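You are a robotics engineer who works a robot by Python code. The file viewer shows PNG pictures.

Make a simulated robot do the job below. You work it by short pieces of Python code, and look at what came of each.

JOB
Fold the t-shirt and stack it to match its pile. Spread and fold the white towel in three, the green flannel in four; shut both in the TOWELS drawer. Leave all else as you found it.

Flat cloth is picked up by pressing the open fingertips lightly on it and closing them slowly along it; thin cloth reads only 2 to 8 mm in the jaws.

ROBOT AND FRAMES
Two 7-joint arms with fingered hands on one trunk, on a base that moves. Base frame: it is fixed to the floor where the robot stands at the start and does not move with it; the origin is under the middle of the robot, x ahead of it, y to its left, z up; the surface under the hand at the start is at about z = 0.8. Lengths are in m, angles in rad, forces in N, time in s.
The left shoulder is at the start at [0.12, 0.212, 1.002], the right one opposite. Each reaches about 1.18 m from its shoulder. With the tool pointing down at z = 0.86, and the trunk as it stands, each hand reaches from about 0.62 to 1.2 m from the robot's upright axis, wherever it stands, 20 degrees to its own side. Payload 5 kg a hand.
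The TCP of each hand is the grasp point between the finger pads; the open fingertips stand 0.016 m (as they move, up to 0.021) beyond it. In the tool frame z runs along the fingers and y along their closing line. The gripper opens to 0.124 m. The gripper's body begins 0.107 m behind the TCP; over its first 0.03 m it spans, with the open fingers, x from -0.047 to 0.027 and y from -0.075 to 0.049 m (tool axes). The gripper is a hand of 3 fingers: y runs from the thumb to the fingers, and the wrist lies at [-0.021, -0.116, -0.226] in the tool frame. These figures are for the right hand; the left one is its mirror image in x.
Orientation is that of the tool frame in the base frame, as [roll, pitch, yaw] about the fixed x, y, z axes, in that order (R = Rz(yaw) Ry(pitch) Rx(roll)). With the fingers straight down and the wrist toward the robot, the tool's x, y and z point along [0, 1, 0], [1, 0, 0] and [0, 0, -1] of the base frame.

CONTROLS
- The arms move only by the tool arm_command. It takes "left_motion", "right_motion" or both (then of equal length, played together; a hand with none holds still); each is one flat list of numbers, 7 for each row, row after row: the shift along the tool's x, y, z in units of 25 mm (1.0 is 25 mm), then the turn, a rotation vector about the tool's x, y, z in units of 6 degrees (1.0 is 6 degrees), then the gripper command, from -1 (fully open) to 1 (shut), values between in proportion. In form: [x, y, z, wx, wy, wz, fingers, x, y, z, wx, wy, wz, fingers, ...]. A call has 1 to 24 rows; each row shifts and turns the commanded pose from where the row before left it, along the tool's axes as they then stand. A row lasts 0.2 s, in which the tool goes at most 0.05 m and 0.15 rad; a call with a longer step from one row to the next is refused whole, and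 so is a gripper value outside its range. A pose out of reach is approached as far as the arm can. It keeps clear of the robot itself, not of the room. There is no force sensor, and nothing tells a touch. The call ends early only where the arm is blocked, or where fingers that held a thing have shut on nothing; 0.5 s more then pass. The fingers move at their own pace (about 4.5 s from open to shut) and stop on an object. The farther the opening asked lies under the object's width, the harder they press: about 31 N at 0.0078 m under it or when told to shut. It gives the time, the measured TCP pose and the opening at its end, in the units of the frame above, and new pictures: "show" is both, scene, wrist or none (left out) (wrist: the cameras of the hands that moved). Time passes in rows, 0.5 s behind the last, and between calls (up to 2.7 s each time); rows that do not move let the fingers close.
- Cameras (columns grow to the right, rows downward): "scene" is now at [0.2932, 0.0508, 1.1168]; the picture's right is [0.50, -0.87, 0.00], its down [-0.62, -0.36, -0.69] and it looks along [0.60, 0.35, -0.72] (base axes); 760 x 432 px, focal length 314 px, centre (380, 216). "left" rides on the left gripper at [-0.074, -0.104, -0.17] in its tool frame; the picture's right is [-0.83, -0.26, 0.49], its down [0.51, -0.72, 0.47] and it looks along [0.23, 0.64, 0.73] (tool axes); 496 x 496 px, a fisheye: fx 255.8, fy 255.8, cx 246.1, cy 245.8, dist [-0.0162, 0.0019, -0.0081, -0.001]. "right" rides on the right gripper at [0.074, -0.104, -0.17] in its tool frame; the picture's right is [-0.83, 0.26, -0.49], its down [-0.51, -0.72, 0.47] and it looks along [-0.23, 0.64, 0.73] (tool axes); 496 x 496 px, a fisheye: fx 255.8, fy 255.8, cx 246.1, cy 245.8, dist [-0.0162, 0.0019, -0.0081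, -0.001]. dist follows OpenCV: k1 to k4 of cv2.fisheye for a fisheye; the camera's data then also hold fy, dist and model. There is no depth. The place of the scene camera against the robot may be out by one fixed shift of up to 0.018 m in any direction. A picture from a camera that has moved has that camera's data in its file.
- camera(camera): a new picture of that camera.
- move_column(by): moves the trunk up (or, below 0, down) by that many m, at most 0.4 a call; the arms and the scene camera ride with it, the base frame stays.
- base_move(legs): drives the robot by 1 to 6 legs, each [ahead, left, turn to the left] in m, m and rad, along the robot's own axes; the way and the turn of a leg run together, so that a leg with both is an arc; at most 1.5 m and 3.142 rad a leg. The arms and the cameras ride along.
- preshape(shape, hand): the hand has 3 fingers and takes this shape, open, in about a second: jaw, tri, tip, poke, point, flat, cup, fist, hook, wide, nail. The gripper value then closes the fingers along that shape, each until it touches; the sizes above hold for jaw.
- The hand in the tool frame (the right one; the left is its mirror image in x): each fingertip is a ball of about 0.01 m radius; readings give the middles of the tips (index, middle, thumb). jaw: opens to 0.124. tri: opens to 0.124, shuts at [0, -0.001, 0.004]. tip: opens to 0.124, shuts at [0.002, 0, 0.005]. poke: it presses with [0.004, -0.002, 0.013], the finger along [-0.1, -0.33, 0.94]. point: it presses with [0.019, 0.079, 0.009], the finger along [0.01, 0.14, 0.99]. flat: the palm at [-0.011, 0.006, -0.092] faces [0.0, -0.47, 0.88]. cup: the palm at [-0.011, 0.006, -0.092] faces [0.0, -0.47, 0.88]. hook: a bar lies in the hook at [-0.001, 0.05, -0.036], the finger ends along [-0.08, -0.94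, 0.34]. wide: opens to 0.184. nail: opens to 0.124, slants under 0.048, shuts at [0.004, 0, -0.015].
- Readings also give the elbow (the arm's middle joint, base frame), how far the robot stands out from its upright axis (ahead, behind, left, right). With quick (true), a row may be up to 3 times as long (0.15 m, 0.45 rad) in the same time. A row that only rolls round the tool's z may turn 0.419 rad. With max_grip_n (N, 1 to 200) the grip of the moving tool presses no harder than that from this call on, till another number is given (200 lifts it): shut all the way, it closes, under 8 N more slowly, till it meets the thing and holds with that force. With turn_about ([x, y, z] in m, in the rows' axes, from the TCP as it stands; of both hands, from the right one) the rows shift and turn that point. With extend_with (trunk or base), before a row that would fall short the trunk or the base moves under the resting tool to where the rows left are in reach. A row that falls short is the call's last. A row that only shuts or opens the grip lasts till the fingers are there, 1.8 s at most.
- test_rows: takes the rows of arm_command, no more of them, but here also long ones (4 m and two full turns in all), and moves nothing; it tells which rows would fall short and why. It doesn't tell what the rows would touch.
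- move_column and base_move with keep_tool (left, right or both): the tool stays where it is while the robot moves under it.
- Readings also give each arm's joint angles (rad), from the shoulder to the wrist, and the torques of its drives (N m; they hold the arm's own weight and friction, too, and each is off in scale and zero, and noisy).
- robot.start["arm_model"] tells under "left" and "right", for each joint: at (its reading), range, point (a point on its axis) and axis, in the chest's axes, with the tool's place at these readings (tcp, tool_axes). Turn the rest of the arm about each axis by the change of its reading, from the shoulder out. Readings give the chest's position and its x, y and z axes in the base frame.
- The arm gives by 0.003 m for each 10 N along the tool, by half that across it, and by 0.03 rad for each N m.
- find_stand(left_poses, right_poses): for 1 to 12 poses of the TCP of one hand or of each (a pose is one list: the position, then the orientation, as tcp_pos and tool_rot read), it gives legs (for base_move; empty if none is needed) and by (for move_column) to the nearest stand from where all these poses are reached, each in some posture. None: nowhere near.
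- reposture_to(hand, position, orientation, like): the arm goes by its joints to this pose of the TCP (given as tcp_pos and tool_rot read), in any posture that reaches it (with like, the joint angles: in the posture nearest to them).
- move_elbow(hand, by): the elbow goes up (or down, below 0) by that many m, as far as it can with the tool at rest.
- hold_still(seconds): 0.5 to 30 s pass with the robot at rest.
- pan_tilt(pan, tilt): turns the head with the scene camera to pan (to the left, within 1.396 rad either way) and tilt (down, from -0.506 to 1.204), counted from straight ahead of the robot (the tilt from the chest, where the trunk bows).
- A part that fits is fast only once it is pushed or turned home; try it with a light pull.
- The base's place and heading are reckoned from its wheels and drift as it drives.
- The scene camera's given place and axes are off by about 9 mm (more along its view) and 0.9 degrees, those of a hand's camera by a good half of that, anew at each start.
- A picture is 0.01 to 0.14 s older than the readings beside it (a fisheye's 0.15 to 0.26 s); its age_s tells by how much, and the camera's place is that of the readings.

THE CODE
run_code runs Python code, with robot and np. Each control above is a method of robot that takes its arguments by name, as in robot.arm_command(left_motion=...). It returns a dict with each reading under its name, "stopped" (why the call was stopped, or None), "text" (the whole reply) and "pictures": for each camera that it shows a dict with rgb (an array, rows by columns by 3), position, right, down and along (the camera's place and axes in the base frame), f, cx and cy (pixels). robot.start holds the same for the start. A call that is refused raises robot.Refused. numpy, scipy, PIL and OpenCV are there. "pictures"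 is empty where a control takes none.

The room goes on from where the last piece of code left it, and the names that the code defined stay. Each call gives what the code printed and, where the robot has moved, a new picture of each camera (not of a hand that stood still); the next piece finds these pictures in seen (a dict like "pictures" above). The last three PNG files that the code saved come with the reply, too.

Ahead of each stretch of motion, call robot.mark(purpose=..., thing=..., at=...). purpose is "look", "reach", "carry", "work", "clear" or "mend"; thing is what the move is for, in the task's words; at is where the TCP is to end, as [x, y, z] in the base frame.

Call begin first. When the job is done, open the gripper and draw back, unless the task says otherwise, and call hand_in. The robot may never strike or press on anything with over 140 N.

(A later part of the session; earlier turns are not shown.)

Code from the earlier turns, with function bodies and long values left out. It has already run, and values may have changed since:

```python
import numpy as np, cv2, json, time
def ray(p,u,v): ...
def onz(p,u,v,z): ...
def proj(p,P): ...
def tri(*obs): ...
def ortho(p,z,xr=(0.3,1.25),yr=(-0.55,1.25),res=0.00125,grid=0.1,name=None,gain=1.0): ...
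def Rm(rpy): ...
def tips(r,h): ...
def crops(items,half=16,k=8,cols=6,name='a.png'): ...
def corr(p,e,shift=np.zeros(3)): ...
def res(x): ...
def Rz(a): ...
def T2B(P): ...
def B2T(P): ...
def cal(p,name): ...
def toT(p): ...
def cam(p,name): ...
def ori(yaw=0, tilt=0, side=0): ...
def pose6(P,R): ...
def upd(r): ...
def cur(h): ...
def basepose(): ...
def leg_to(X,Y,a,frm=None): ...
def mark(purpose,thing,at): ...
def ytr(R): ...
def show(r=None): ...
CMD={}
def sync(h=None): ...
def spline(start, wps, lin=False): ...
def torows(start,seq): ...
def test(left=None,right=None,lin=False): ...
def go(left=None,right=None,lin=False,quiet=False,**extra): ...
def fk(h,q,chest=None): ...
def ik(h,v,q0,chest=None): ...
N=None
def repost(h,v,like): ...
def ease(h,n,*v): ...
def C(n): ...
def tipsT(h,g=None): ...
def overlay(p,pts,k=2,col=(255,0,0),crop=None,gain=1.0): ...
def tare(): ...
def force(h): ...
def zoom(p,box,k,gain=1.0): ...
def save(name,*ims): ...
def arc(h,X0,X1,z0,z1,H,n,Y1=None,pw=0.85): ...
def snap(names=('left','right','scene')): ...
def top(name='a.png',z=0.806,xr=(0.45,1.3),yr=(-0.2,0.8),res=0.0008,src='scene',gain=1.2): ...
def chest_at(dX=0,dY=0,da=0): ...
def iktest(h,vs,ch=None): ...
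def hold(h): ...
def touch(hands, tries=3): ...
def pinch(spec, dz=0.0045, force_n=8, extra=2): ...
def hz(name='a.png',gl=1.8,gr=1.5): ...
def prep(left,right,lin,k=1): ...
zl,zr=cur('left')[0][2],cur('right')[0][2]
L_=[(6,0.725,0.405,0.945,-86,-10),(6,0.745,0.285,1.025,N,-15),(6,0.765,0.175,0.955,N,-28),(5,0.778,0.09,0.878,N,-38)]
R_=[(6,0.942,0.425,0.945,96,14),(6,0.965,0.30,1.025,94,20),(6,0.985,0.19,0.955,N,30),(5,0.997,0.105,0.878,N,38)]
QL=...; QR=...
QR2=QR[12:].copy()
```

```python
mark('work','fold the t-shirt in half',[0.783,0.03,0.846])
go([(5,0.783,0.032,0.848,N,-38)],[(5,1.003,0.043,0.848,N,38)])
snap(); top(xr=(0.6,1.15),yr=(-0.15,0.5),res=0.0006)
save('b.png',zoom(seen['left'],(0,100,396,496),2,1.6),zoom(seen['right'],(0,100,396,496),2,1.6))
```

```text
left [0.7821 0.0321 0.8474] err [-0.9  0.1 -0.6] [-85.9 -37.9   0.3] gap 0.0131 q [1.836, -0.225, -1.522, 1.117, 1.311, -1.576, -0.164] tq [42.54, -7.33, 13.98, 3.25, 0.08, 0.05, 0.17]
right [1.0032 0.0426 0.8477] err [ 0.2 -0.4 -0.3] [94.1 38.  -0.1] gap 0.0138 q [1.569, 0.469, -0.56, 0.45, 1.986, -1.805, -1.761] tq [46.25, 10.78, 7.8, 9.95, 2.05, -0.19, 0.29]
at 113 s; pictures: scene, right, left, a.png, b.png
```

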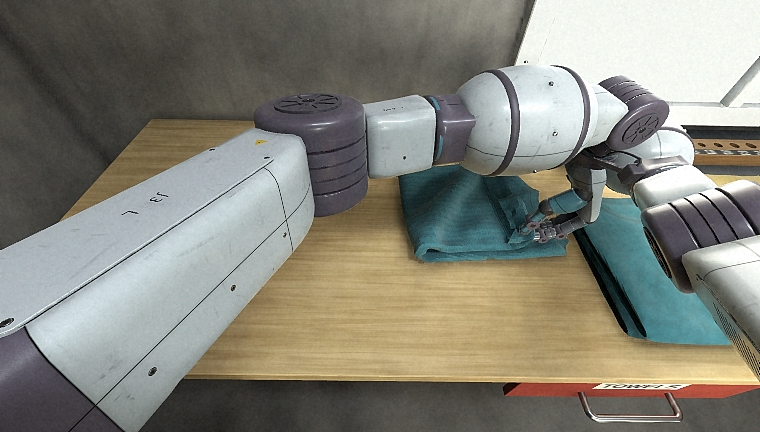

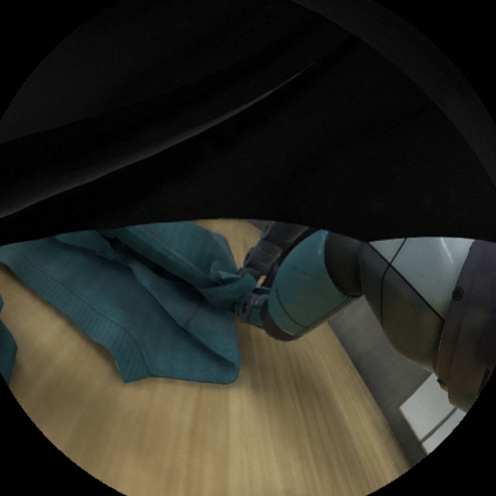

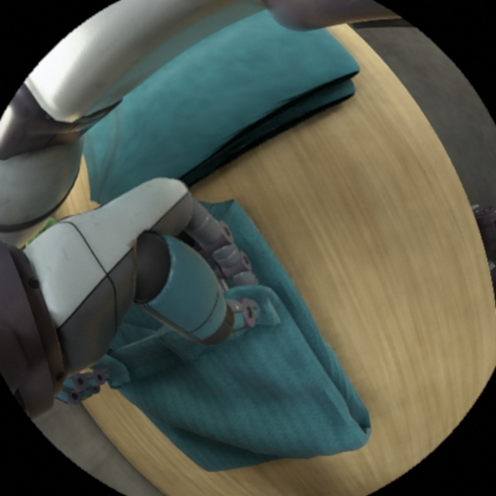

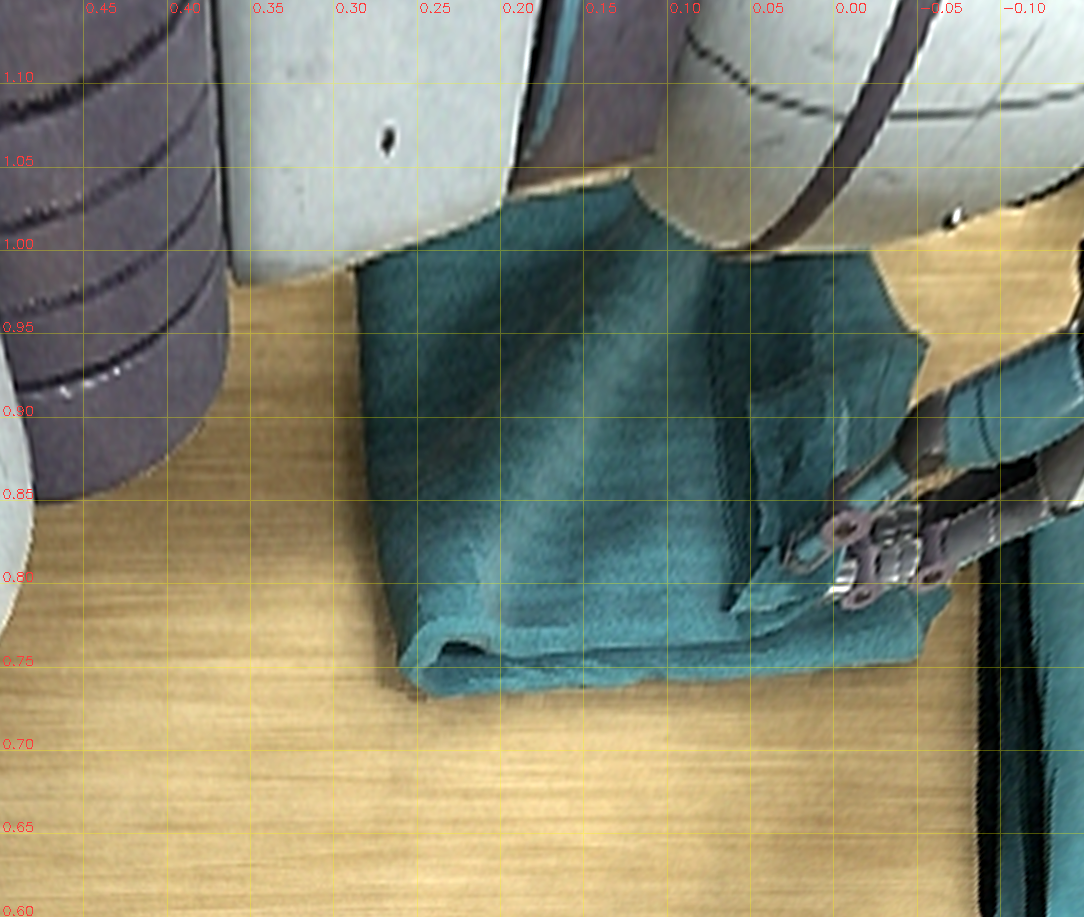

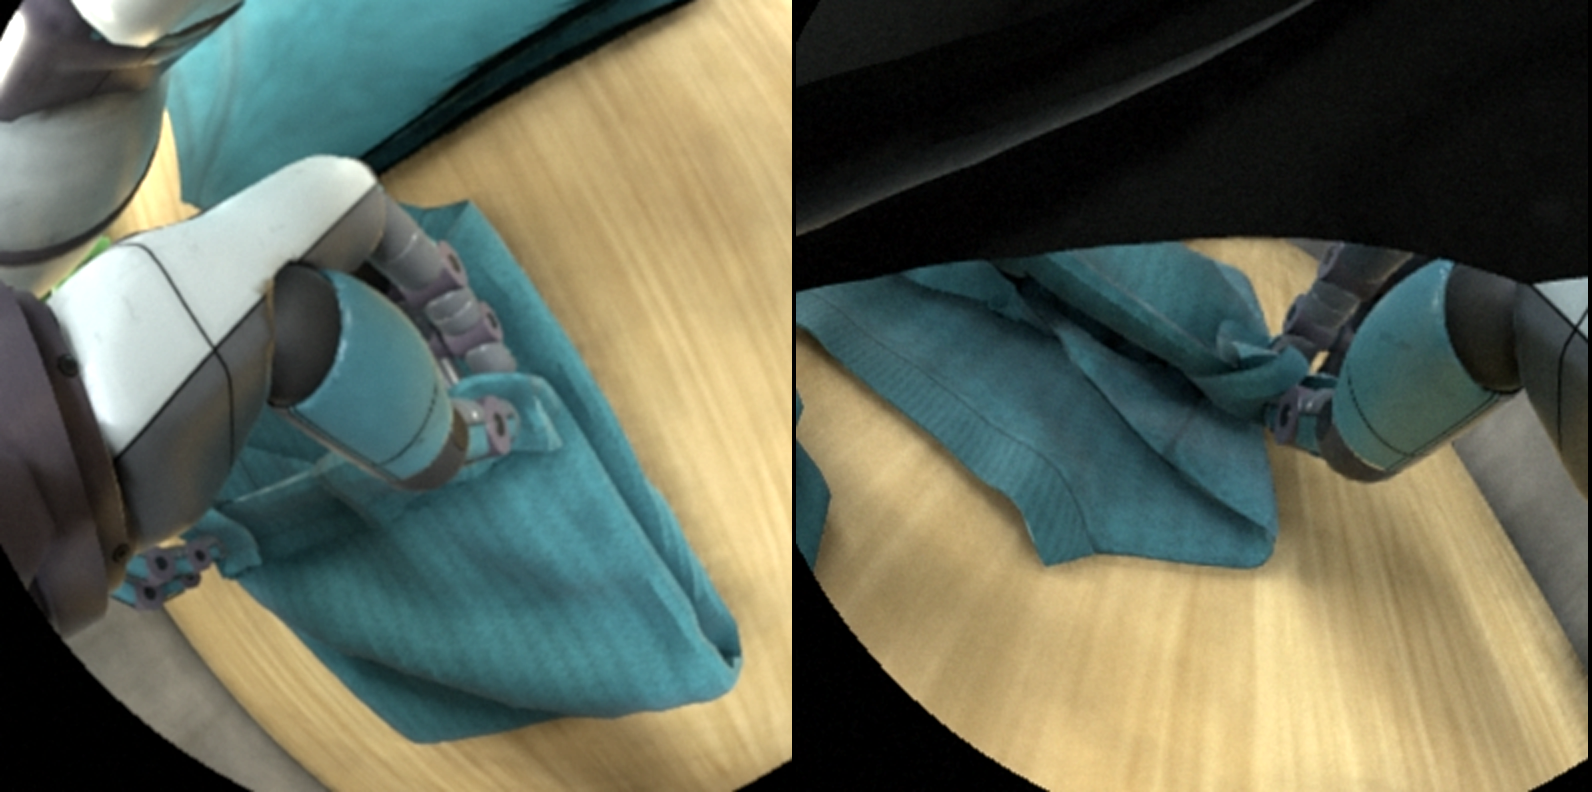

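```python
go([(8,0.783,0.036,0.848,N,-5,N,0.05),(1,)],[(8,1.0,0.047,0.848,N,5,N,0.05),(1,)],lin=True)
snap(); top(xr=(0.6,1.15),yr=(-0.15,0.5),res=0.0006)
save('b.png',zoom(seen['left'],(0,100,396,496),2,1.6),zoom(seen['right'],(0,100,396,496),2,1.6))
```

```text
left [0.7812 0.0355 0.8479] err [-1.8 -0.5 -0.1] [-86.   -5.1   0.1] gap 0.0483 q [1.721, 0.093, -1.417, 1.508, 1.285, -1.108, -0.143] tq [43.85, -6.42, 16.72, 5.3, 0.23, 1.14, 0.19]
right [1.0006 0.0461 0.8477] err [ 0.6 -0.9 -0.3] [94.1  5.   0. ] gap 0.0478 q [1.55, 0.599, -0.771, 0.958, 1.676, -1.602, -1.44] tq [45.2, 10.2, 14.04, 8.47, 1.57, 0.11, 0.32]
at 116 s; pictures: scene, right, left, a.png, b.png
```

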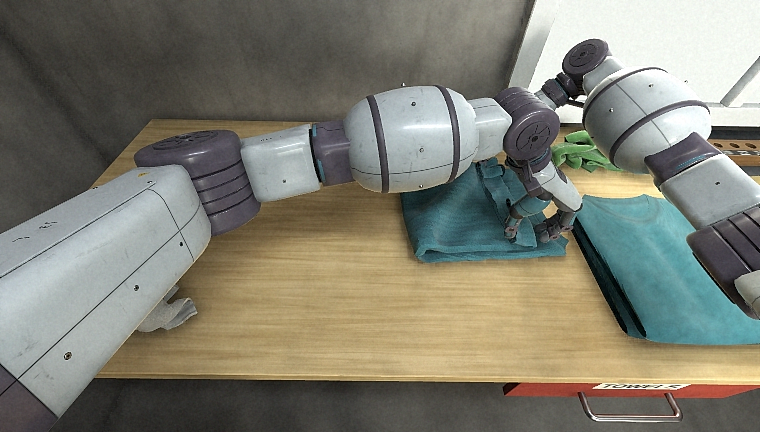

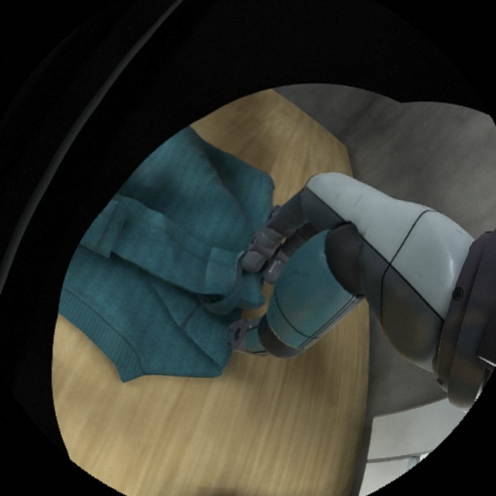

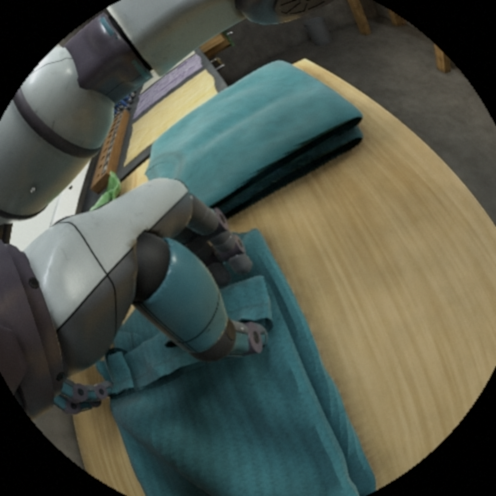

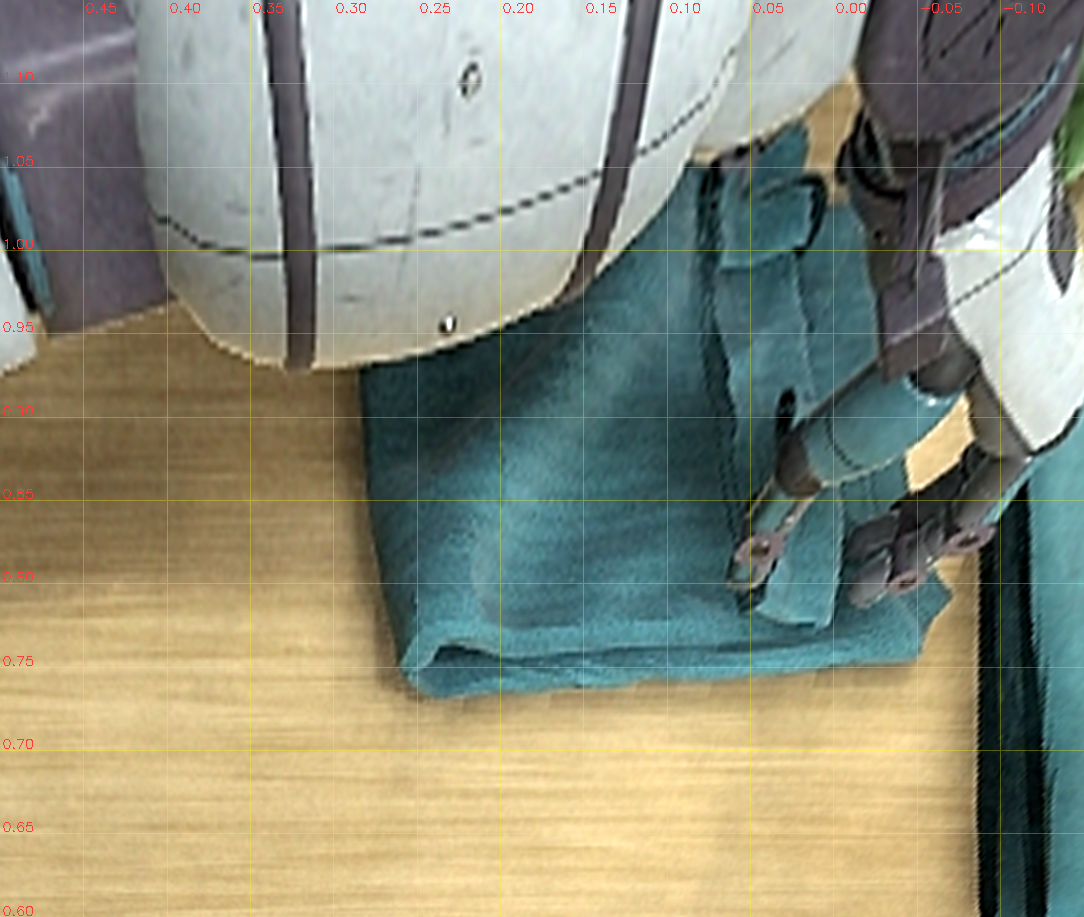

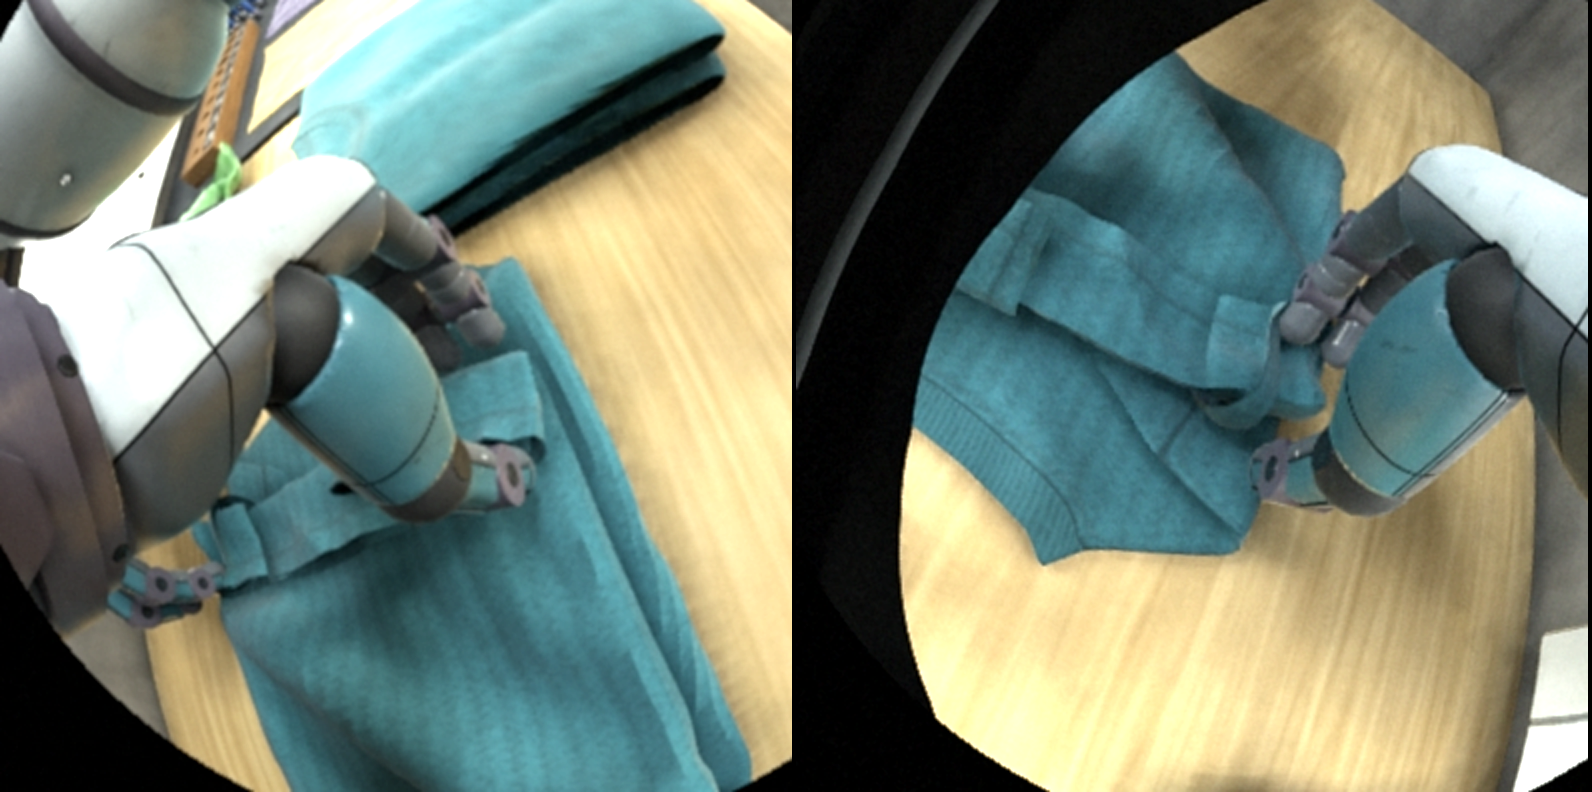

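```python
cs,cl,cr=C('scene'),C('left'),C('right')
def so(X,Y,z=0.806,p=None): return tuple(proj(cs if p is None else p,[X,Y,z]))
print('near free corner',tri((cs,*so(0.785,0.047)),(cl,272.5,318.5)))
print('near crease',tri((cs,*so(0.775,0.003)),(cl,263.5,276)))
print('far flap free corner',tri((cs,*so(0.99,0.068)),(cl,134.5,387),(cr,211.5,247.5)))
print('far flap crease',tri((cs,*so(0.995,0.022)),(cl,123,352),(cr,205,294)))
print(tipsT('left'),tipsT('right'))
crops([('s',cs,*so(0.785,0.047)),('l',cl,272.5,318.5),('s',cs,*so(0.99,0.068)),('l',cl,134.5,387),('r',cr,211.5,247.5)],half=20,k=7,cols=5)
```

```text
near free corner (array([0.7717, 0.0551, 0.8229]), [0.0014, 0.0014])
near crease (array([0.7692, 0.0076, 0.814 ]), [0.0004, 0.0004])
far flap free corner (array([0.9531, 0.0811, 0.8353]), [0.0034, 0.0013, 0.0028])
far flap crease (array([0.9664, 0.0343, 0.8331]), [0.0035, 0.0037, 0.0015])
[[0.7742 0.0017 0.84  ]
 [0.7995 0.0033 0.8395]
 [0.7791 0.0707 0.8474]] [[0.9889 0.0789 0.8457]
 [1.0141 0.0813 0.8457]
 [1.0028 0.0114 0.8405]]
at 116 s; pictures: a.png
```

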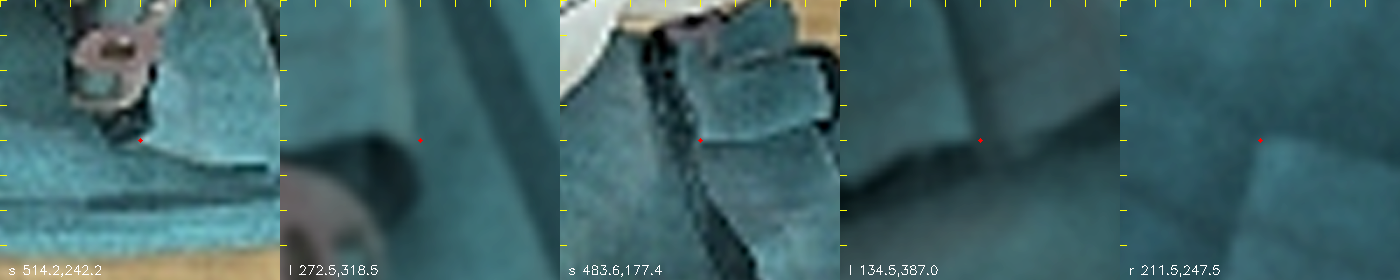

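```python
def chest_abs(X,Y,a,dz=0):
    b=basepose(); Cc,c=chest_at(X-b[0],Y-b[1],a-b[2]); return Cc,c+np.array([0,0,dz])
q0L=np.array([1.3,0.7,-0.8,1.8,0.5,-1.5,0.9]); q0R=np.array([1.5,0.6,-0.9,1.4,1.1,-1.2,0.1])
for B in ((0.15,-0.3,0.6),(0.2,-0.4,0.75),(0.25,-0.45,0.85),(0.15,-0.35,0.75)):
    ch=chest_abs(*B); print(B)
    for h,q,vs in(('left',q0L,[[0.765,0.26,0.82,80,-8,0],[0.765,0.15,1.0,80,0,0],[0.78,0.03,1.2,80,10,0]]),('right',q0R,[[0.975,0.28,0.82,100,-8,0],[0.975,0.17,1.0,100,0,0],[0.99,0.05,1.2,100,10,0]])):
        for v in vs:
            q,ep,er=ik(h,np.array(v,float),q,ch); print(' ',h[0],v,q.round(2),round(ep,4),round(er,3),'elb',fk(h,q,ch)[3][3].round(2))
ch=chest_abs(-0.08,-0.24,0)
for h,q,y,yw in(('left',q0L,-0.135,-12),('right',q0R,-0.345,8)):
    for v in ([0.93,y,1.2,yw,10,0],[0.76,y,1.02,yw,30,0],[0.6,y,0.87,yw,50,0]):
        q,ep,er=ik(h,np.array(v,float),q,ch); print(' ',h[0],v,q.round(2),round(ep,4),round(er,3),'elb',fk(h,q,ch)[3][3].round(2))
```

```text
(0.15, -0.3, 0.6)
  l [0.765, 0.26, 0.82, 80, -8, 0] [ 1.35  0.36 -0.81  1.55  0.31 -1.88  1.42] 0.0 0.0 elb [0.31 0.24 0.93]
  l [0.765, 0.15, 1.0, 80, 0, 0] [ 1.99  0.42 -1.45  1.76  0.92 -1.98  1.97] 0.0 0.0 elb [0.37 0.31 1.18]
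  l [0.78, 0.03, 1.2, 80, 10, 0] [ 2.54  0.17 -1.71  1.69  1.36 -1.98  2.15] 0.0 0.0 elb [0.42 0.2  1.43]
  r [0.975, 0.28, 0.82, 100, -8, 0] [ 1.85 -0.1  -0.83  0.16  1.22 -1.13 -1.05] 0.0075 0.045 elb [ 0.68 -0.11  1.14]
  r [0.975, 0.17, 1.0, 100, 0, 0] [ 1.74  0.32 -0.76  1.    1.3  -1.43 -0.68] 0.0 0.0 elb [ 0.77 -0.28  1.09]
  r [0.99, 0.05, 1.2, 100, 10, 0] [ 1.84  0.51 -0.58  1.19  1.48 -1.59 -0.6 ] 0.0 0.0 elb [ 0.8  -0.37  1.14]
(0.2, -0.4, 0.75)
  l [0.765, 0.26, 0.82, 80, -8, 0] [ 1.41  0.33 -0.84  1.44  0.35 -1.75  1.28] 0.0 0.0 elb [0.3  0.16 0.95]
  l [0.765, 0.15, 1.0, 80, 0, 0] [ 1.84  0.39 -1.25  1.72  0.72 -1.98  1.69] 0.0 0.0 elb [0.33 0.22 1.12]
  l [0.78, 0.03, 1.2, 80, 10, 0] [ 2.45  0.22 -1.6   1.73  1.21 -1.98  1.99] 0.0 0.0 elb [0.39 0.16 1.39]
  r [0.975, 0.28, 0.82, 100, -8, 0] [ 1.85 -0.05 -0.84  0.16  1.21 -1.07 -0.94] 0.0094 0.056 elb [ 0.71 -0.15  1.13]
  r [0.975, 0.17, 1.0, 100, 0, 0] [ 1.74  0.37 -0.77  1.04  1.27 -1.38 -0.55] 0.0 0.0 elb [ 0.82 -0.32  1.09]
  r [0.99, 0.05, 1.2, 100, 10, 0] [ 1.81  0.58 -0.6   1.29  1.44 -1.53 -0.45] 0.0 0.0 elb [ 0.86 -0.41  1.14]
(0.25, -0.45, 0.85)
  l [0.765, 0.26, 0.82, 80, -8, 0] [ 1.43  0.31 -0.86  1.41  0.37 -1.7   1.2 ] 0.0 0.0 elb [0.3  0.12 0.96]
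  l [0.765, 0.15, 1.0, 80, 0, 0] [ 1.75  0.37 -1.13  1.73  0.61 -1.98  1.53] 0.0 0.0 elb [0.32 0.17 1.08]
  l [0.78, 0.03, 1.2, 80, 10, 0] [ 2.4   0.25 -1.53  1.79  1.14 -1.98  1.91] 0.0 0.0 elb [0.37 0.14 1.37]
  r [0.975, 0.28, 0.82, 100, -8, 0] [ 1.85 -0.02 -0.84  0.16  1.2  -1.08 -0.87] 0.0036 0.022 elb [ 0.74 -0.16  1.13]
  r [0.975, 0.17, 1.0, 100, 0, 0] [ 1.7   0.44 -0.77  1.14  1.23 -1.37 -0.42] 0.0 0.0 elb [ 0.87 -0.33  1.08]
  r [0.99, 0.05, 1.2, 100, 10, 0] [ 1.77  0.65 -0.59  1.41  1.41 -1.51 -0.32] 0.0 0.0 elb [ 0.92 -0.42  1.13]
(0.15, -0.35, 0.75)
  l [0.765, 0.26, 0.82, 80, -8, 0] [ 1.44  0.22 -0.88  1.37  0.31 -1.77  1.33] 0.0 0.0 elb [0.3  0.18 0.96]
  l [0.765, 0.15, 1.0, 80, 0, 0] [ 1.88  0.26 -1.3   1.62  0.74 -1.98  1.75] 0.0 0.0 elb [0.34 0.24 1.13]
  l [0.78, 0.03, 1.2, 80, 10, 0] [ 2.45  0.08 -1.6   1.59  1.22 -1.98  2.  ] 0.0 0.0 elb [0.39 0.16 1.39]
  r [0.975, 0.28, 0.82, 100, -8, 0] [ 1.85  0.02 -0.82  0.16  1.23 -1.11 -1.02] 0.0083 0.05 elb [ 0.69 -0.12  1.13]
  r [0.975, 0.17, 1.0, 100, 0, 0] [ 1.74  0.44 -0.75  1.01  1.31 -1.4  -0.64] 0.0 0.0 elb [ 0.79 -0.3   1.09]
  r [0.99, 0.05, 1.2, 100, 10, 0] [ 1.82  0.64 -0.58  1.22  1.49 -1.56 -0.56] 0.0 0.0 elb [ 0.82 -0.39  1.15]
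  l [0.93, -0.135, 1.2, -12, 10, 0] [ 1.91  0.32 -0.74  1.15  0.75 -1.4   0.31] 0.0 0.0 elb [0.46 0.1  1.17]
  l [0.76, -0.135, 1.02, -12, 30, 0] [ 1.26  0.59 -0.64  1.98  0.33 -1.18  0.64] 0.0 0.0 elb [0.3  0.22 0.94]
  l [0.6, -0.135, 0.87, -12, 50, 0] [ 0.48  0.48 -0.41  2.23 -0.35 -0.62  0.74] 0.0 0.0 elb [0.02 0.18 0.79]
  r [0.93, -0.345, 1.2, 8, 10, 0] [ 1.97  0.37 -0.9   1.16  0.81 -1.36  0.45] 0.0 0.0 elb [ 0.45 -0.6   1.19]
  r [0.76, -0.345, 1.02, 8, 30, 0] [ 1.4   0.68 -0.85  1.99  0.29 -1.19  0.88] 0.0 0.0 elb [ 0.32 -0.73  0.99]
  r [0.6, -0.345, 0.87, 8, 50, 0] [ 0.83  0.81 -0.9   2.24 -0.66 -0.96  1.36] 0.0 0.0 elb [ 0.13 -0.78  0.89]
at 116 s; pictures: none, as the robot has not moved
```

```python
for B in ((0.15,-0.15,0.4),(0.17,-0.25,0.55),(0.2,-0.3,0.65)):
    ch=chest_abs(*B); print(B)
    for h,q,vs in(('left',q0L,[[0.765,0.26,0.82,75,-8,-20],[0.765,0.14,1.0,70,10,-25],[0.78,0.03,1.19,65,25,-25]]),('right',q0R,[[0.975,0.28,0.82,95,-8,-20],[0.975,0.16,1.0,90,10,-20],[0.99,0.05,1.19,85,25,-15]])):
        for v in vs:
            q,ep,er=ik(h,np.array(v,float),q,ch); print(' ',h[0],v,q.round(2),round(ep,4),round(er,3),'elb',fk(h,q,ch)[3][3].round(2),'wr',fk(h,q,ch)[3][5].round(2))
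```

```text
(0.15, -0.15, 0.4)
  l [0.765, 0.26, 0.82, 75, -8, -20] [ 1.02  0.49 -0.63  2.01  0.2  -1.81  1.69] 0.0 0.0 elb [0.28 0.36 0.86] wr [0.65 0.2  1.04]
  l [0.765, 0.14, 1.0, 70, 10, -25] [ 1.89  0.57 -1.49  2.23  0.54 -1.98  2.34] 0.0 0.0 elb [0.43 0.45 1.14] wr [0.61 0.04 1.17]
  l [0.78, 0.03, 1.19, 65, 25, -25] [ 2.52  0.28 -1.72  2.16  0.95 -1.98  2.51] 0.0 0.0 elb [0.49 0.33 1.42] wr [ 0.6  -0.09  1.32]
  r [0.975, 0.28, 0.82, 95, -8, -20] [ 1.64  0.21 -1.14  1.11  1.02 -1.06 -0.6 ] 0.0 0.0 elb [ 0.73 -0.21  1.03] wr [0.93 0.19 1.05]
  r [0.975, 0.16, 1.0, 90, 10, -20] [ 1.61  0.55 -0.92  1.59  1.14 -1.06 -0.43] 0.0 0.0 elb [ 0.75 -0.37  1.05] wr [0.92 0.01 1.2 ]
  r [0.99, 0.05, 1.19, 85, 25, -15] [ 1.66  0.73 -0.67  1.68  1.41 -1.09 -0.39] 0.0 0.0 elb [ 0.74 -0.46  1.09] wr [ 0.93 -0.15  1.34]
(0.17, -0.25, 0.55)
  l [0.765, 0.26, 0.82, 75, -8, -20] [ 1.1   0.49 -0.66  1.88  0.28 -1.67  1.57] 0.0 0.0 elb [0.25 0.28 0.88] wr [0.65 0.2  1.04]
  l [0.765, 0.14, 1.0, 70, 10, -25] [ 1.29  0.38 -0.82  2.18  0.05 -1.96  1.57] 0.0 0.0 elb [0.33 0.28 0.91] wr [0.61 0.04 1.17]
  l [0.78, 0.03, 1.19, 65, 25, -25] [ 1.23 -0.3  -0.6   2.19 -0.71 -1.98  0.73] 0.0 0.0 elb [ 0.48 -0.    0.9 ] wr [ 0.6  -0.09  1.32]
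  r [0.975, 0.28, 0.82, 95, -8, -20] [ 1.67  0.21 -1.13  1.02  0.98 -1.04 -0.53] 0.0 0.0 elb [ 0.76 -0.22  1.04] wr [0.93 0.19 1.05]
  r [0.975, 0.16, 1.0, 90, 10, -20] [ 1.61  0.58 -0.92  1.58  1.04 -1.06 -0.29] 0.0 0.0 elb [ 0.8  -0.39  1.05] wr [0.92 0.01 1.2 ]
  r [0.99, 0.05, 1.19, 85, 25, -15] [ 1.66  0.78 -0.68  1.73  1.28 -1.07 -0.23] 0.0 0.0 elb [ 0.8  -0.49  1.1 ] wr [ 0.93 -0.15  1.34]
(0.2, -0.3, 0.65)
  l [0.765, 0.26, 0.82, 75, -8, -20] [ 1.14  0.47 -0.68  1.83  0.33 -1.61  1.49] 0.0 0.0 elb [0.24 0.24 0.88] wr [0.65 0.2  1.04]
  l [0.765, 0.14, 1.0, 70, 10, -25] [ 1.29  0.38 -0.81  2.17  0.1  -1.88  1.52] 0.0 0.0 elb [0.31 0.24 0.91] wr [0.61 0.04 1.17]
  l [0.78, 0.03, 1.19, 65, 25, -25] [ 2.15  0.38 -1.39  2.22  0.58 -1.98  2.05] 0.0 0.0 elb [0.41 0.3  1.26] wr [ 0.6  -0.09  1.32]
  r [0.975, 0.28, 0.82, 95, -8, -20] [ 1.66  0.26 -1.13  1.05  0.94 -1.05 -0.43] 0.0 0.0 elb [ 0.79 -0.23  1.04] wr [0.93 0.19 1.05]
  r [0.975, 0.16, 1.0, 90, 10, -20] [ 1.6   0.63 -0.92  1.63  0.97 -1.07 -0.18] 0.0 0.0 elb [ 0.84 -0.4   1.05] wr [0.92 0.01 1.2 ]
  r [0.99, 0.05, 1.19, 85, 25, -15] [ 1.64  0.85 -0.68  1.81  1.21 -1.07 -0.1 ] 0.0 0.0 elb [ 0.85 -0.51  1.1 ] wr [ 0.93 -0.15  1.34]
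at 116 s; pictures: none, as the robot has not moved
```

```python
mark('reach','the folded t-shirt',[0.80,0.125,0.83])
L_=[(2,0.783,0.045,0.872,-82,-3),(7,0.80,0.125,0.872,-32,2),(4,N,N,0.83)]
R_=[(2,0.998,0.055,0.878,94,4),(7,0.965,0.14,0.872,94,2),(4,N,N,0.829)]
if 'short' not in test(L_,R_):
    go(L_,R_); print(touch(['left','right'],4)); snap(); top(xr=(0.6,1.15),yr=(-0.15,0.5),res=0.0006); show()
```

```text
left max step [0.013 0.141] 16
right max step [0.016 0.008] 16
every row is in reach
left fingertips at the last pose, as now bent (base frame): [[0.81, 0.177, 0.826], [0.821, 0.2, 0.826], [0.752, 0.216, 0.825]]
right fingertips at the last pose, as now bent (base frame): [[0.933, 0.264, 0.825], [0.958, 0.268, 0.825], [0.953, 0.197, 0.824]]
left [0.7982 0.1245 0.8303] err [-1.8 -0.5  0.3] [-32.2   2.3   0. ] gap 0.0485 q [1.6, 0.278, -1.419, 1.85, 0.572, -1.304, 0.986] tq [39.11, -4.2, 15.41, 6.9, -0.93, 0.85, 0.24]
right [0.9652 0.1401 0.8296] err [0.2 0.1 0.6] [93.9  2.3 -0.1] gap 0.0478 q [1.475, 0.597, -0.826, 1.216, 1.628, -1.485, -1.232] tq [43.07, 9.99, 15.69, 7.72, 1.33, 0.47, 0.26]
left [0.7981 0.1248 0.8274] err [-1.9 -0.2  0.4] [-32.2   2.3   0. ] gap 0.0485 q [1.597, 0.278, -1.419, 1.848, 0.569, -1.3, 0.986] tq [38.96, -4.73, 15.18, 6.29, -0.83, 0.76, 0.2]
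right [0.9651 0.1402 0.8266] err [0.1 0.2 0.6] [93.9  2.3 -0.1] gap 0.0496 q [1.473, 0.597, -0.826, 1.215, 1.627, -1.482, -1.236] tq [41.74, 8.66, 14.5, 7.24, 1.26, 0.36, 0.17]
left [0.7987 0.1247 0.8256] err [-1.3 -0.3  1.6] [-32.2   2.2   0. ] gap 0.0505 q [1.593, 0.278, -1.421, 1.843, 0.567, -1.297, 0.984] tq [37.5, -3.78, 13.25, 5.47, -0.81, 0.73, 0.2]
right [0.9647 0.1407 0.8242] err [-0.3  0.7  1.2] [93.9  2.2 -0.1] gap 0.0502 q [1.47, 0.595, -0.827, 1.211, 1.625, -1.48, -1.237] tq [41.07, 9.87, 14.18, 7.43, 1.08, 0.25, 0.31]
right [0.9652 0.1403 0.8233] err [0.2 0.3 3.3] [93.9  2.2 -0.2] gap 0.0502 q [1.47, 0.593, -0.827, 1.21, 1.623, -1.48, -1.241] tq [39.34, 10.71, 13.53, 6.66, 0.79, 0.42, 0.21]
{'left': np.float64(0.8259), 'right': np.float64(0.8233)}
t 121.5 stopped None base [ 0.1481  0.3393 -0.002 ] chest [0.2052 0.3383 1.2269]
left [0.7983 0.1249 0.8259] [-32.2   2.2   0. ] gap 0.0491 q [1.593, 0.276, -1.419, 1.845, 0.569, -1.299, 0.983] tq [36.26, -3.58, 12.83, 6.42, -0.56, 0.72, 0.25] elb [0.64 0.64 1.01]
right [0.9652 0.1403 0.8233] [93.9  2.2 -0.2] gap 0.0502 q [1.47, 0.593, -0.827, 1.21, 1.623, -1.48, -1.241] tq [39.34, 10.71, 13.53, 6.66, 0.79, 0.42, 0.21] elb [ 0.58 -0.12  1.  ]
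at 122 s; pictures: scene, right, left, a.png
```

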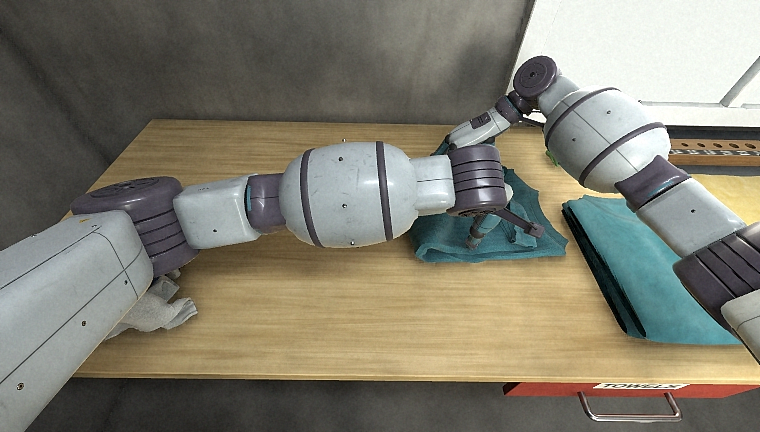

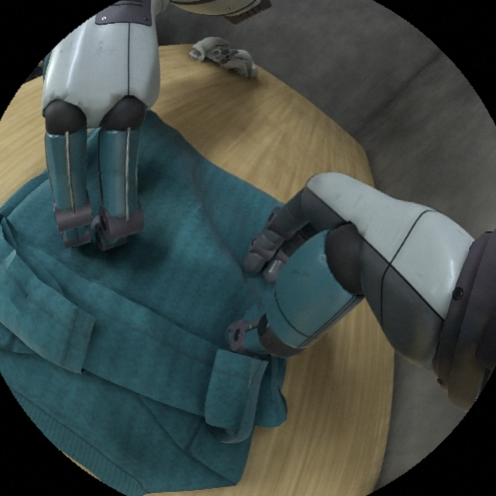

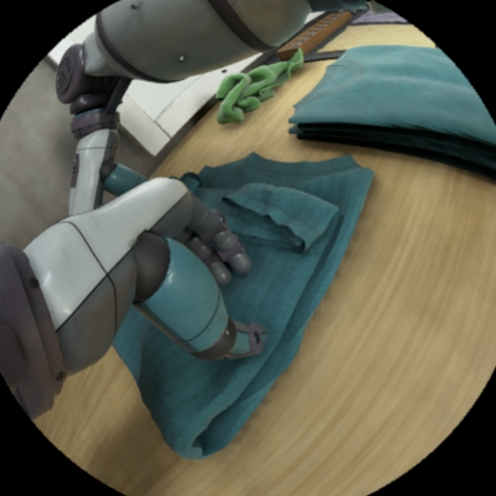

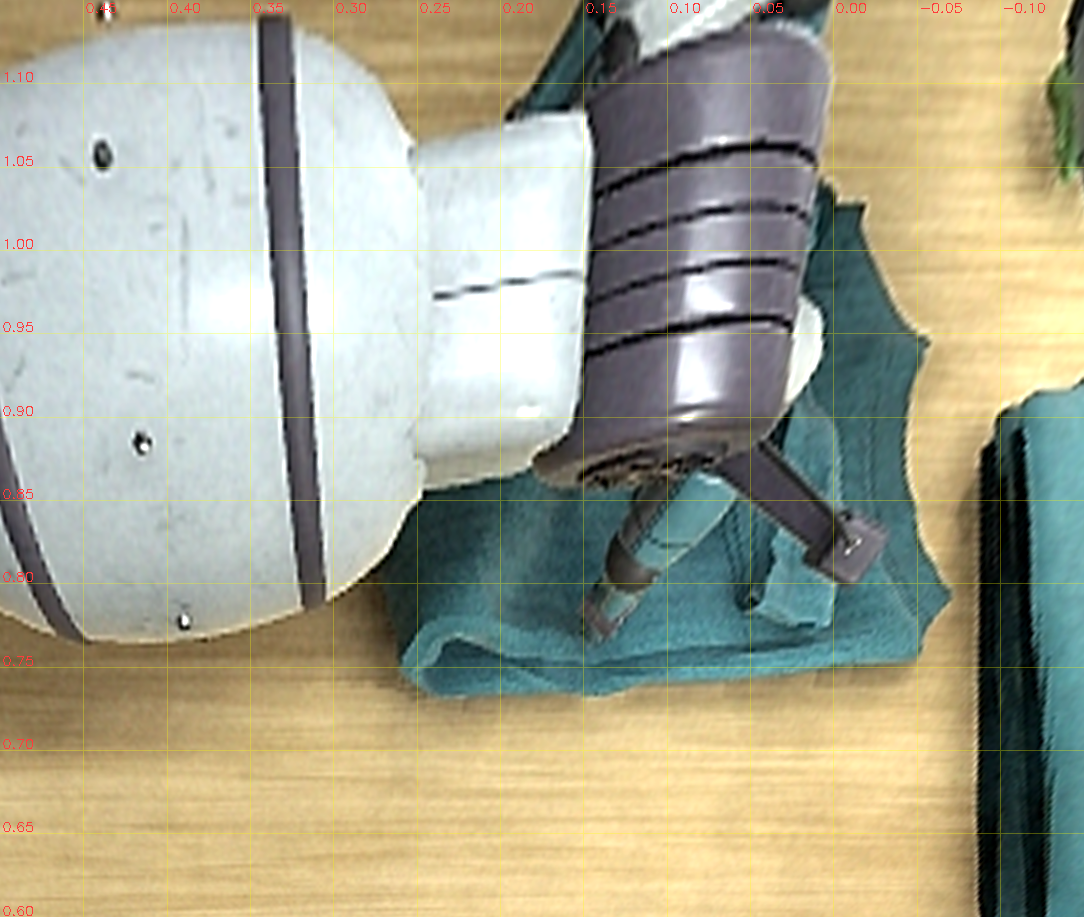

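```python
def rigid(c0,c1,ang,n,lead=0.8,hands=('left','right'),zs=None):
    t=np.arange(1,n+1)/n; s=0.6*t+0.4*(3*t**2-2*t**3); u=1-(1-s)**(1+lead); out={}
    for h in hands:
        a=CMD[h]; q=np.tile(a,(n,1))
        for i in range(n):
            q[i,:2]=np.array(c0)+(np.array(c1)-c0)*u[i]+Rz(np.radians(ang*s[i]))[:2,:2]@(a[:2]-c0); q[i,3]=a[3]+ang*s[i]
        if zs: q[:,2]=zs[h]
        out[h]=q
    return out
QQ=rigid(np.array([0.877,0.11]),[0.81,0.19],-93.5,22,zs={'left':0.8225,'right':0.8203})
mark('carry','turn the folded t-shirt on the table',QQ['right'][-1][:3])
if 'short' not in test(QQ['left'],QQ['right']):
    go(QQ['left'][:9],QQ['right'][:9]); snap(); top(xr=(0.55,1.15),yr=(-0.15,0.5),res=0.0006)
```

```text
left max step [0.011 0.089] 22
right max step [0.009 0.089] 22
every row is in reach
left fingertips at the last pose, as now bent (base frame): [[0.774, 0.318, 0.818], [0.795, 0.306, 0.818], [0.817, 0.375, 0.818]]
right fingertips at the last pose, as now bent (base frame): [[0.855, 0.191, 0.816], [0.858, 0.167, 0.817], [0.786, 0.176, 0.815]]
left [0.7832 0.2136 0.8263] err [-1.3 -1.6  3.8] [-68.6   2.    0.1] gap 0.049 q [1.688, 0.527, -1.475, 1.885, 1.107, -0.906, 0.185] tq [35.77, 1.1, 13.5, 3.44, -0.32, 0.63, 0.04]
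right [0.9267 0.1292 0.8236] err [0.8 0.3 3.3] [57.5  2.  -0.4] gap 0.0507 q [1.293, 0.792, -0.784, 1.627, 1.342, -1.127, -0.473] tq [31.89, 15.43, 15.95, 6.45, 0.59, 0.5, 0.26]
at 125 s; pictures: scene, right, left, a.png
```

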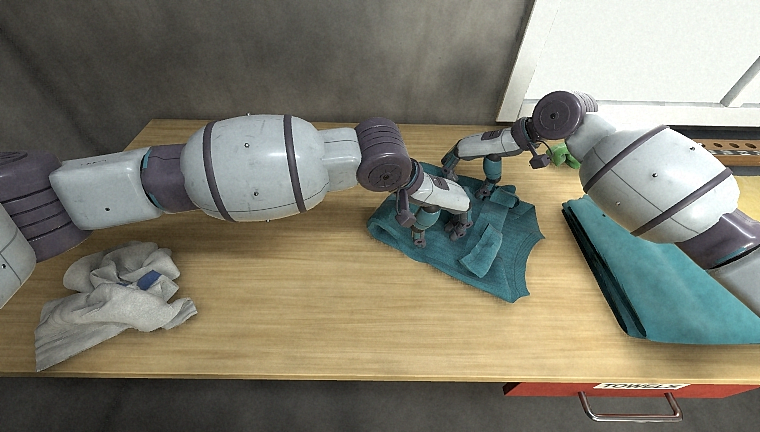

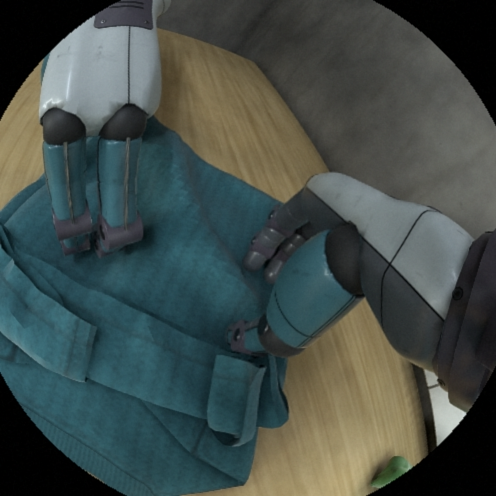

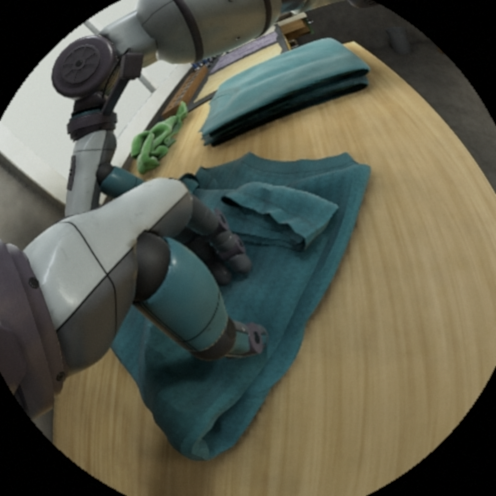

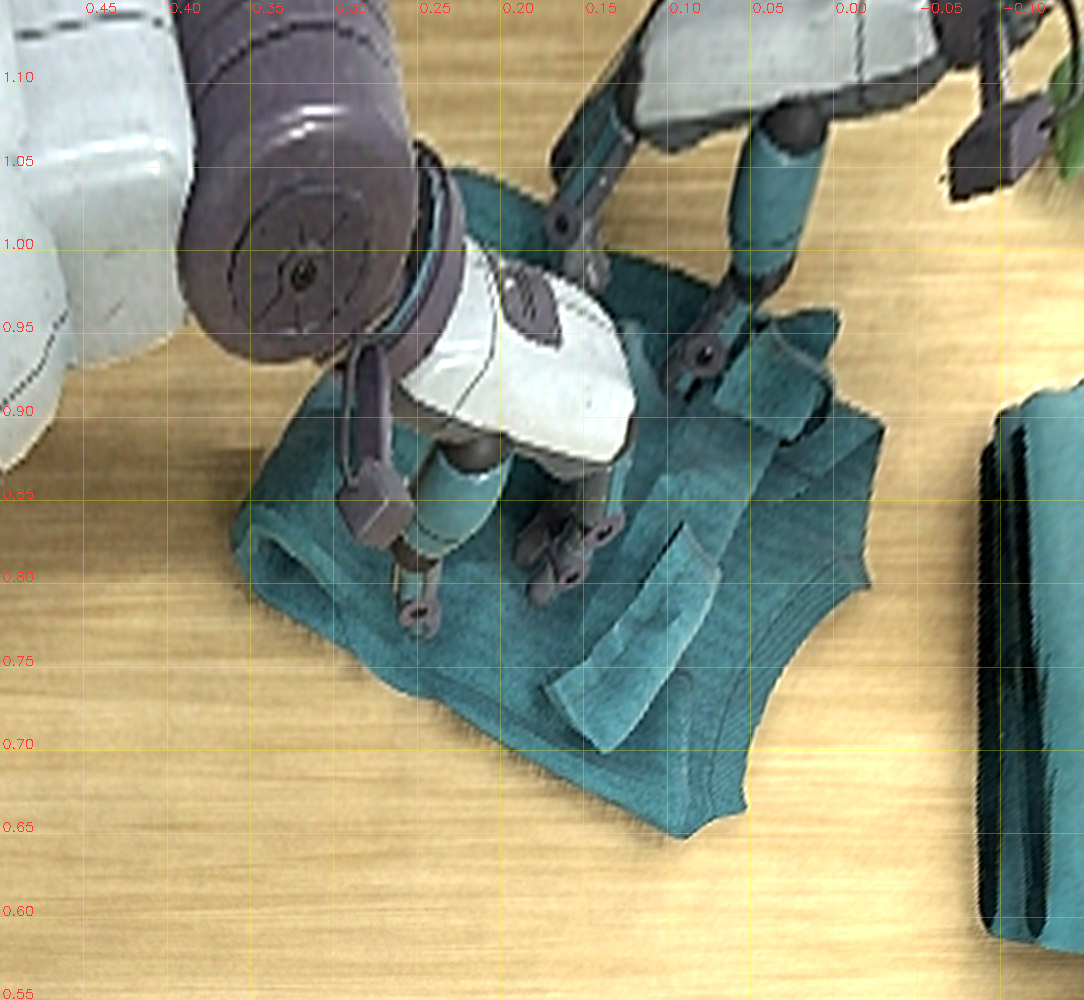

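```python
go(QQ['left'][9:],QQ['right'][9:])
mark('reach',"the t-shirt's folded edge",[0.95,0.285,0.90])
L_=[(3,N,N,0.86,-118),(15,0.93,0.295,0.91,-12,-8,0,0.06)]
R_=[(3,N,N,0.86),(15,0.93,0.085,0.91,12,-8,0,0.06)]
if 'short' not in test(L_,R_): go(L_,R_)
snap(); top(xr=(0.55,1.15),yr=(-0.15,0.5),res=0.0006); show()
save('b.png',ortho(C('left'),0.815,xr=(0.7,1.1),yr=(0.0,0.4),res=0.0005,grid=0.05,gain=1.7),ortho(C('right'),0.815,xr=(0.7,1.1),yr=(0.0,0.4),res=0.0005,grid=0.05,gain=1.6))
```

```text
left [0.8278 0.2659 0.8251] err [-1.9 -0.1  2.6] [-125.3    2.     0.2] gap 0.0423 q [1.73, 0.414, -1.412, 1.44, 1.902, -1.306, -1.279] tq [43.63, -0.87, 13.17, 2.97, 0.16, 0.67, 0.06]
right [0.8358 0.1005 0.8237] err [1.2 0.1 3.4] [0.3 2.4 0.4] gap 0.0513 q [1.016, 0.883, -0.67, 2.103, 0.529, -1.354, 0.843] tq [21.88, 18.09, 13.36, 7.31, 0.17, 0.21, 0.16]
left max step [0.011 0.14 ] 24
right max step [0.012 0.024] 24
every row is in reach
left fingertips at the last pose, as now bent (base frame): [[0.923, 0.371, 0.902], [0.928, 0.394, 0.902], [0.866, 0.384, 0.911]]
right fingertips at the last pose, as now bent (base frame): [[0.947, 0.191, 0.9], [0.955, 0.17, 0.901], [0.883, 0.163, 0.911]]
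left [0.9286 0.2942 0.9093] err [-1.4 -0.8 -0.7] [-12.1  -8.   -0. ] gap 0.0592 q [1.929, 0.469, -1.518, 1.684, 1.002, -1.306, 1.059] tq [46.01, -0.24, 16.92, 1.7, -0.87, 0.65, 0.21]
right [0.9303 0.0848 0.9101] err [ 0.3 -0.2  0.1] [12.1 -7.8  0. ] gap 0.0593 q [1.346, 0.77, -0.682, 1.777, 0.887, -1.497, 0.438] tq [36.12, 13.45, 17.34, 6.98, -0.23, 1.21, 0.2]
t 134.7 stopped None base [ 0.1482  0.3393 -0.002 ] chest [0.2069 0.3378 1.2263]
left [0.9286 0.2942 0.9093] [-12.1  -8.   -0. ] gap 0.0592 q [1.929, 0.469, -1.518, 1.684, 1.002, -1.306, 1.059] tq [46.01, -0.24, 16.92, 1.7, -0.87, 0.65, 0.21] elb [0.66 0.73 1.15]
right [0.9303 0.0848 0.9101] [12.1 -7.8  0. ] gap 0.0593 q [1.346, 0.77, -0.682, 1.777, 0.887, -1.497, 0.438] tq [36.12, 13.45, 17.34, 6.98, -0.23, 1.21, 0.2] elb [ 0.51 -0.19  1.  ]
at 135 s; pictures: scene, right, left, a.png, b.png
```

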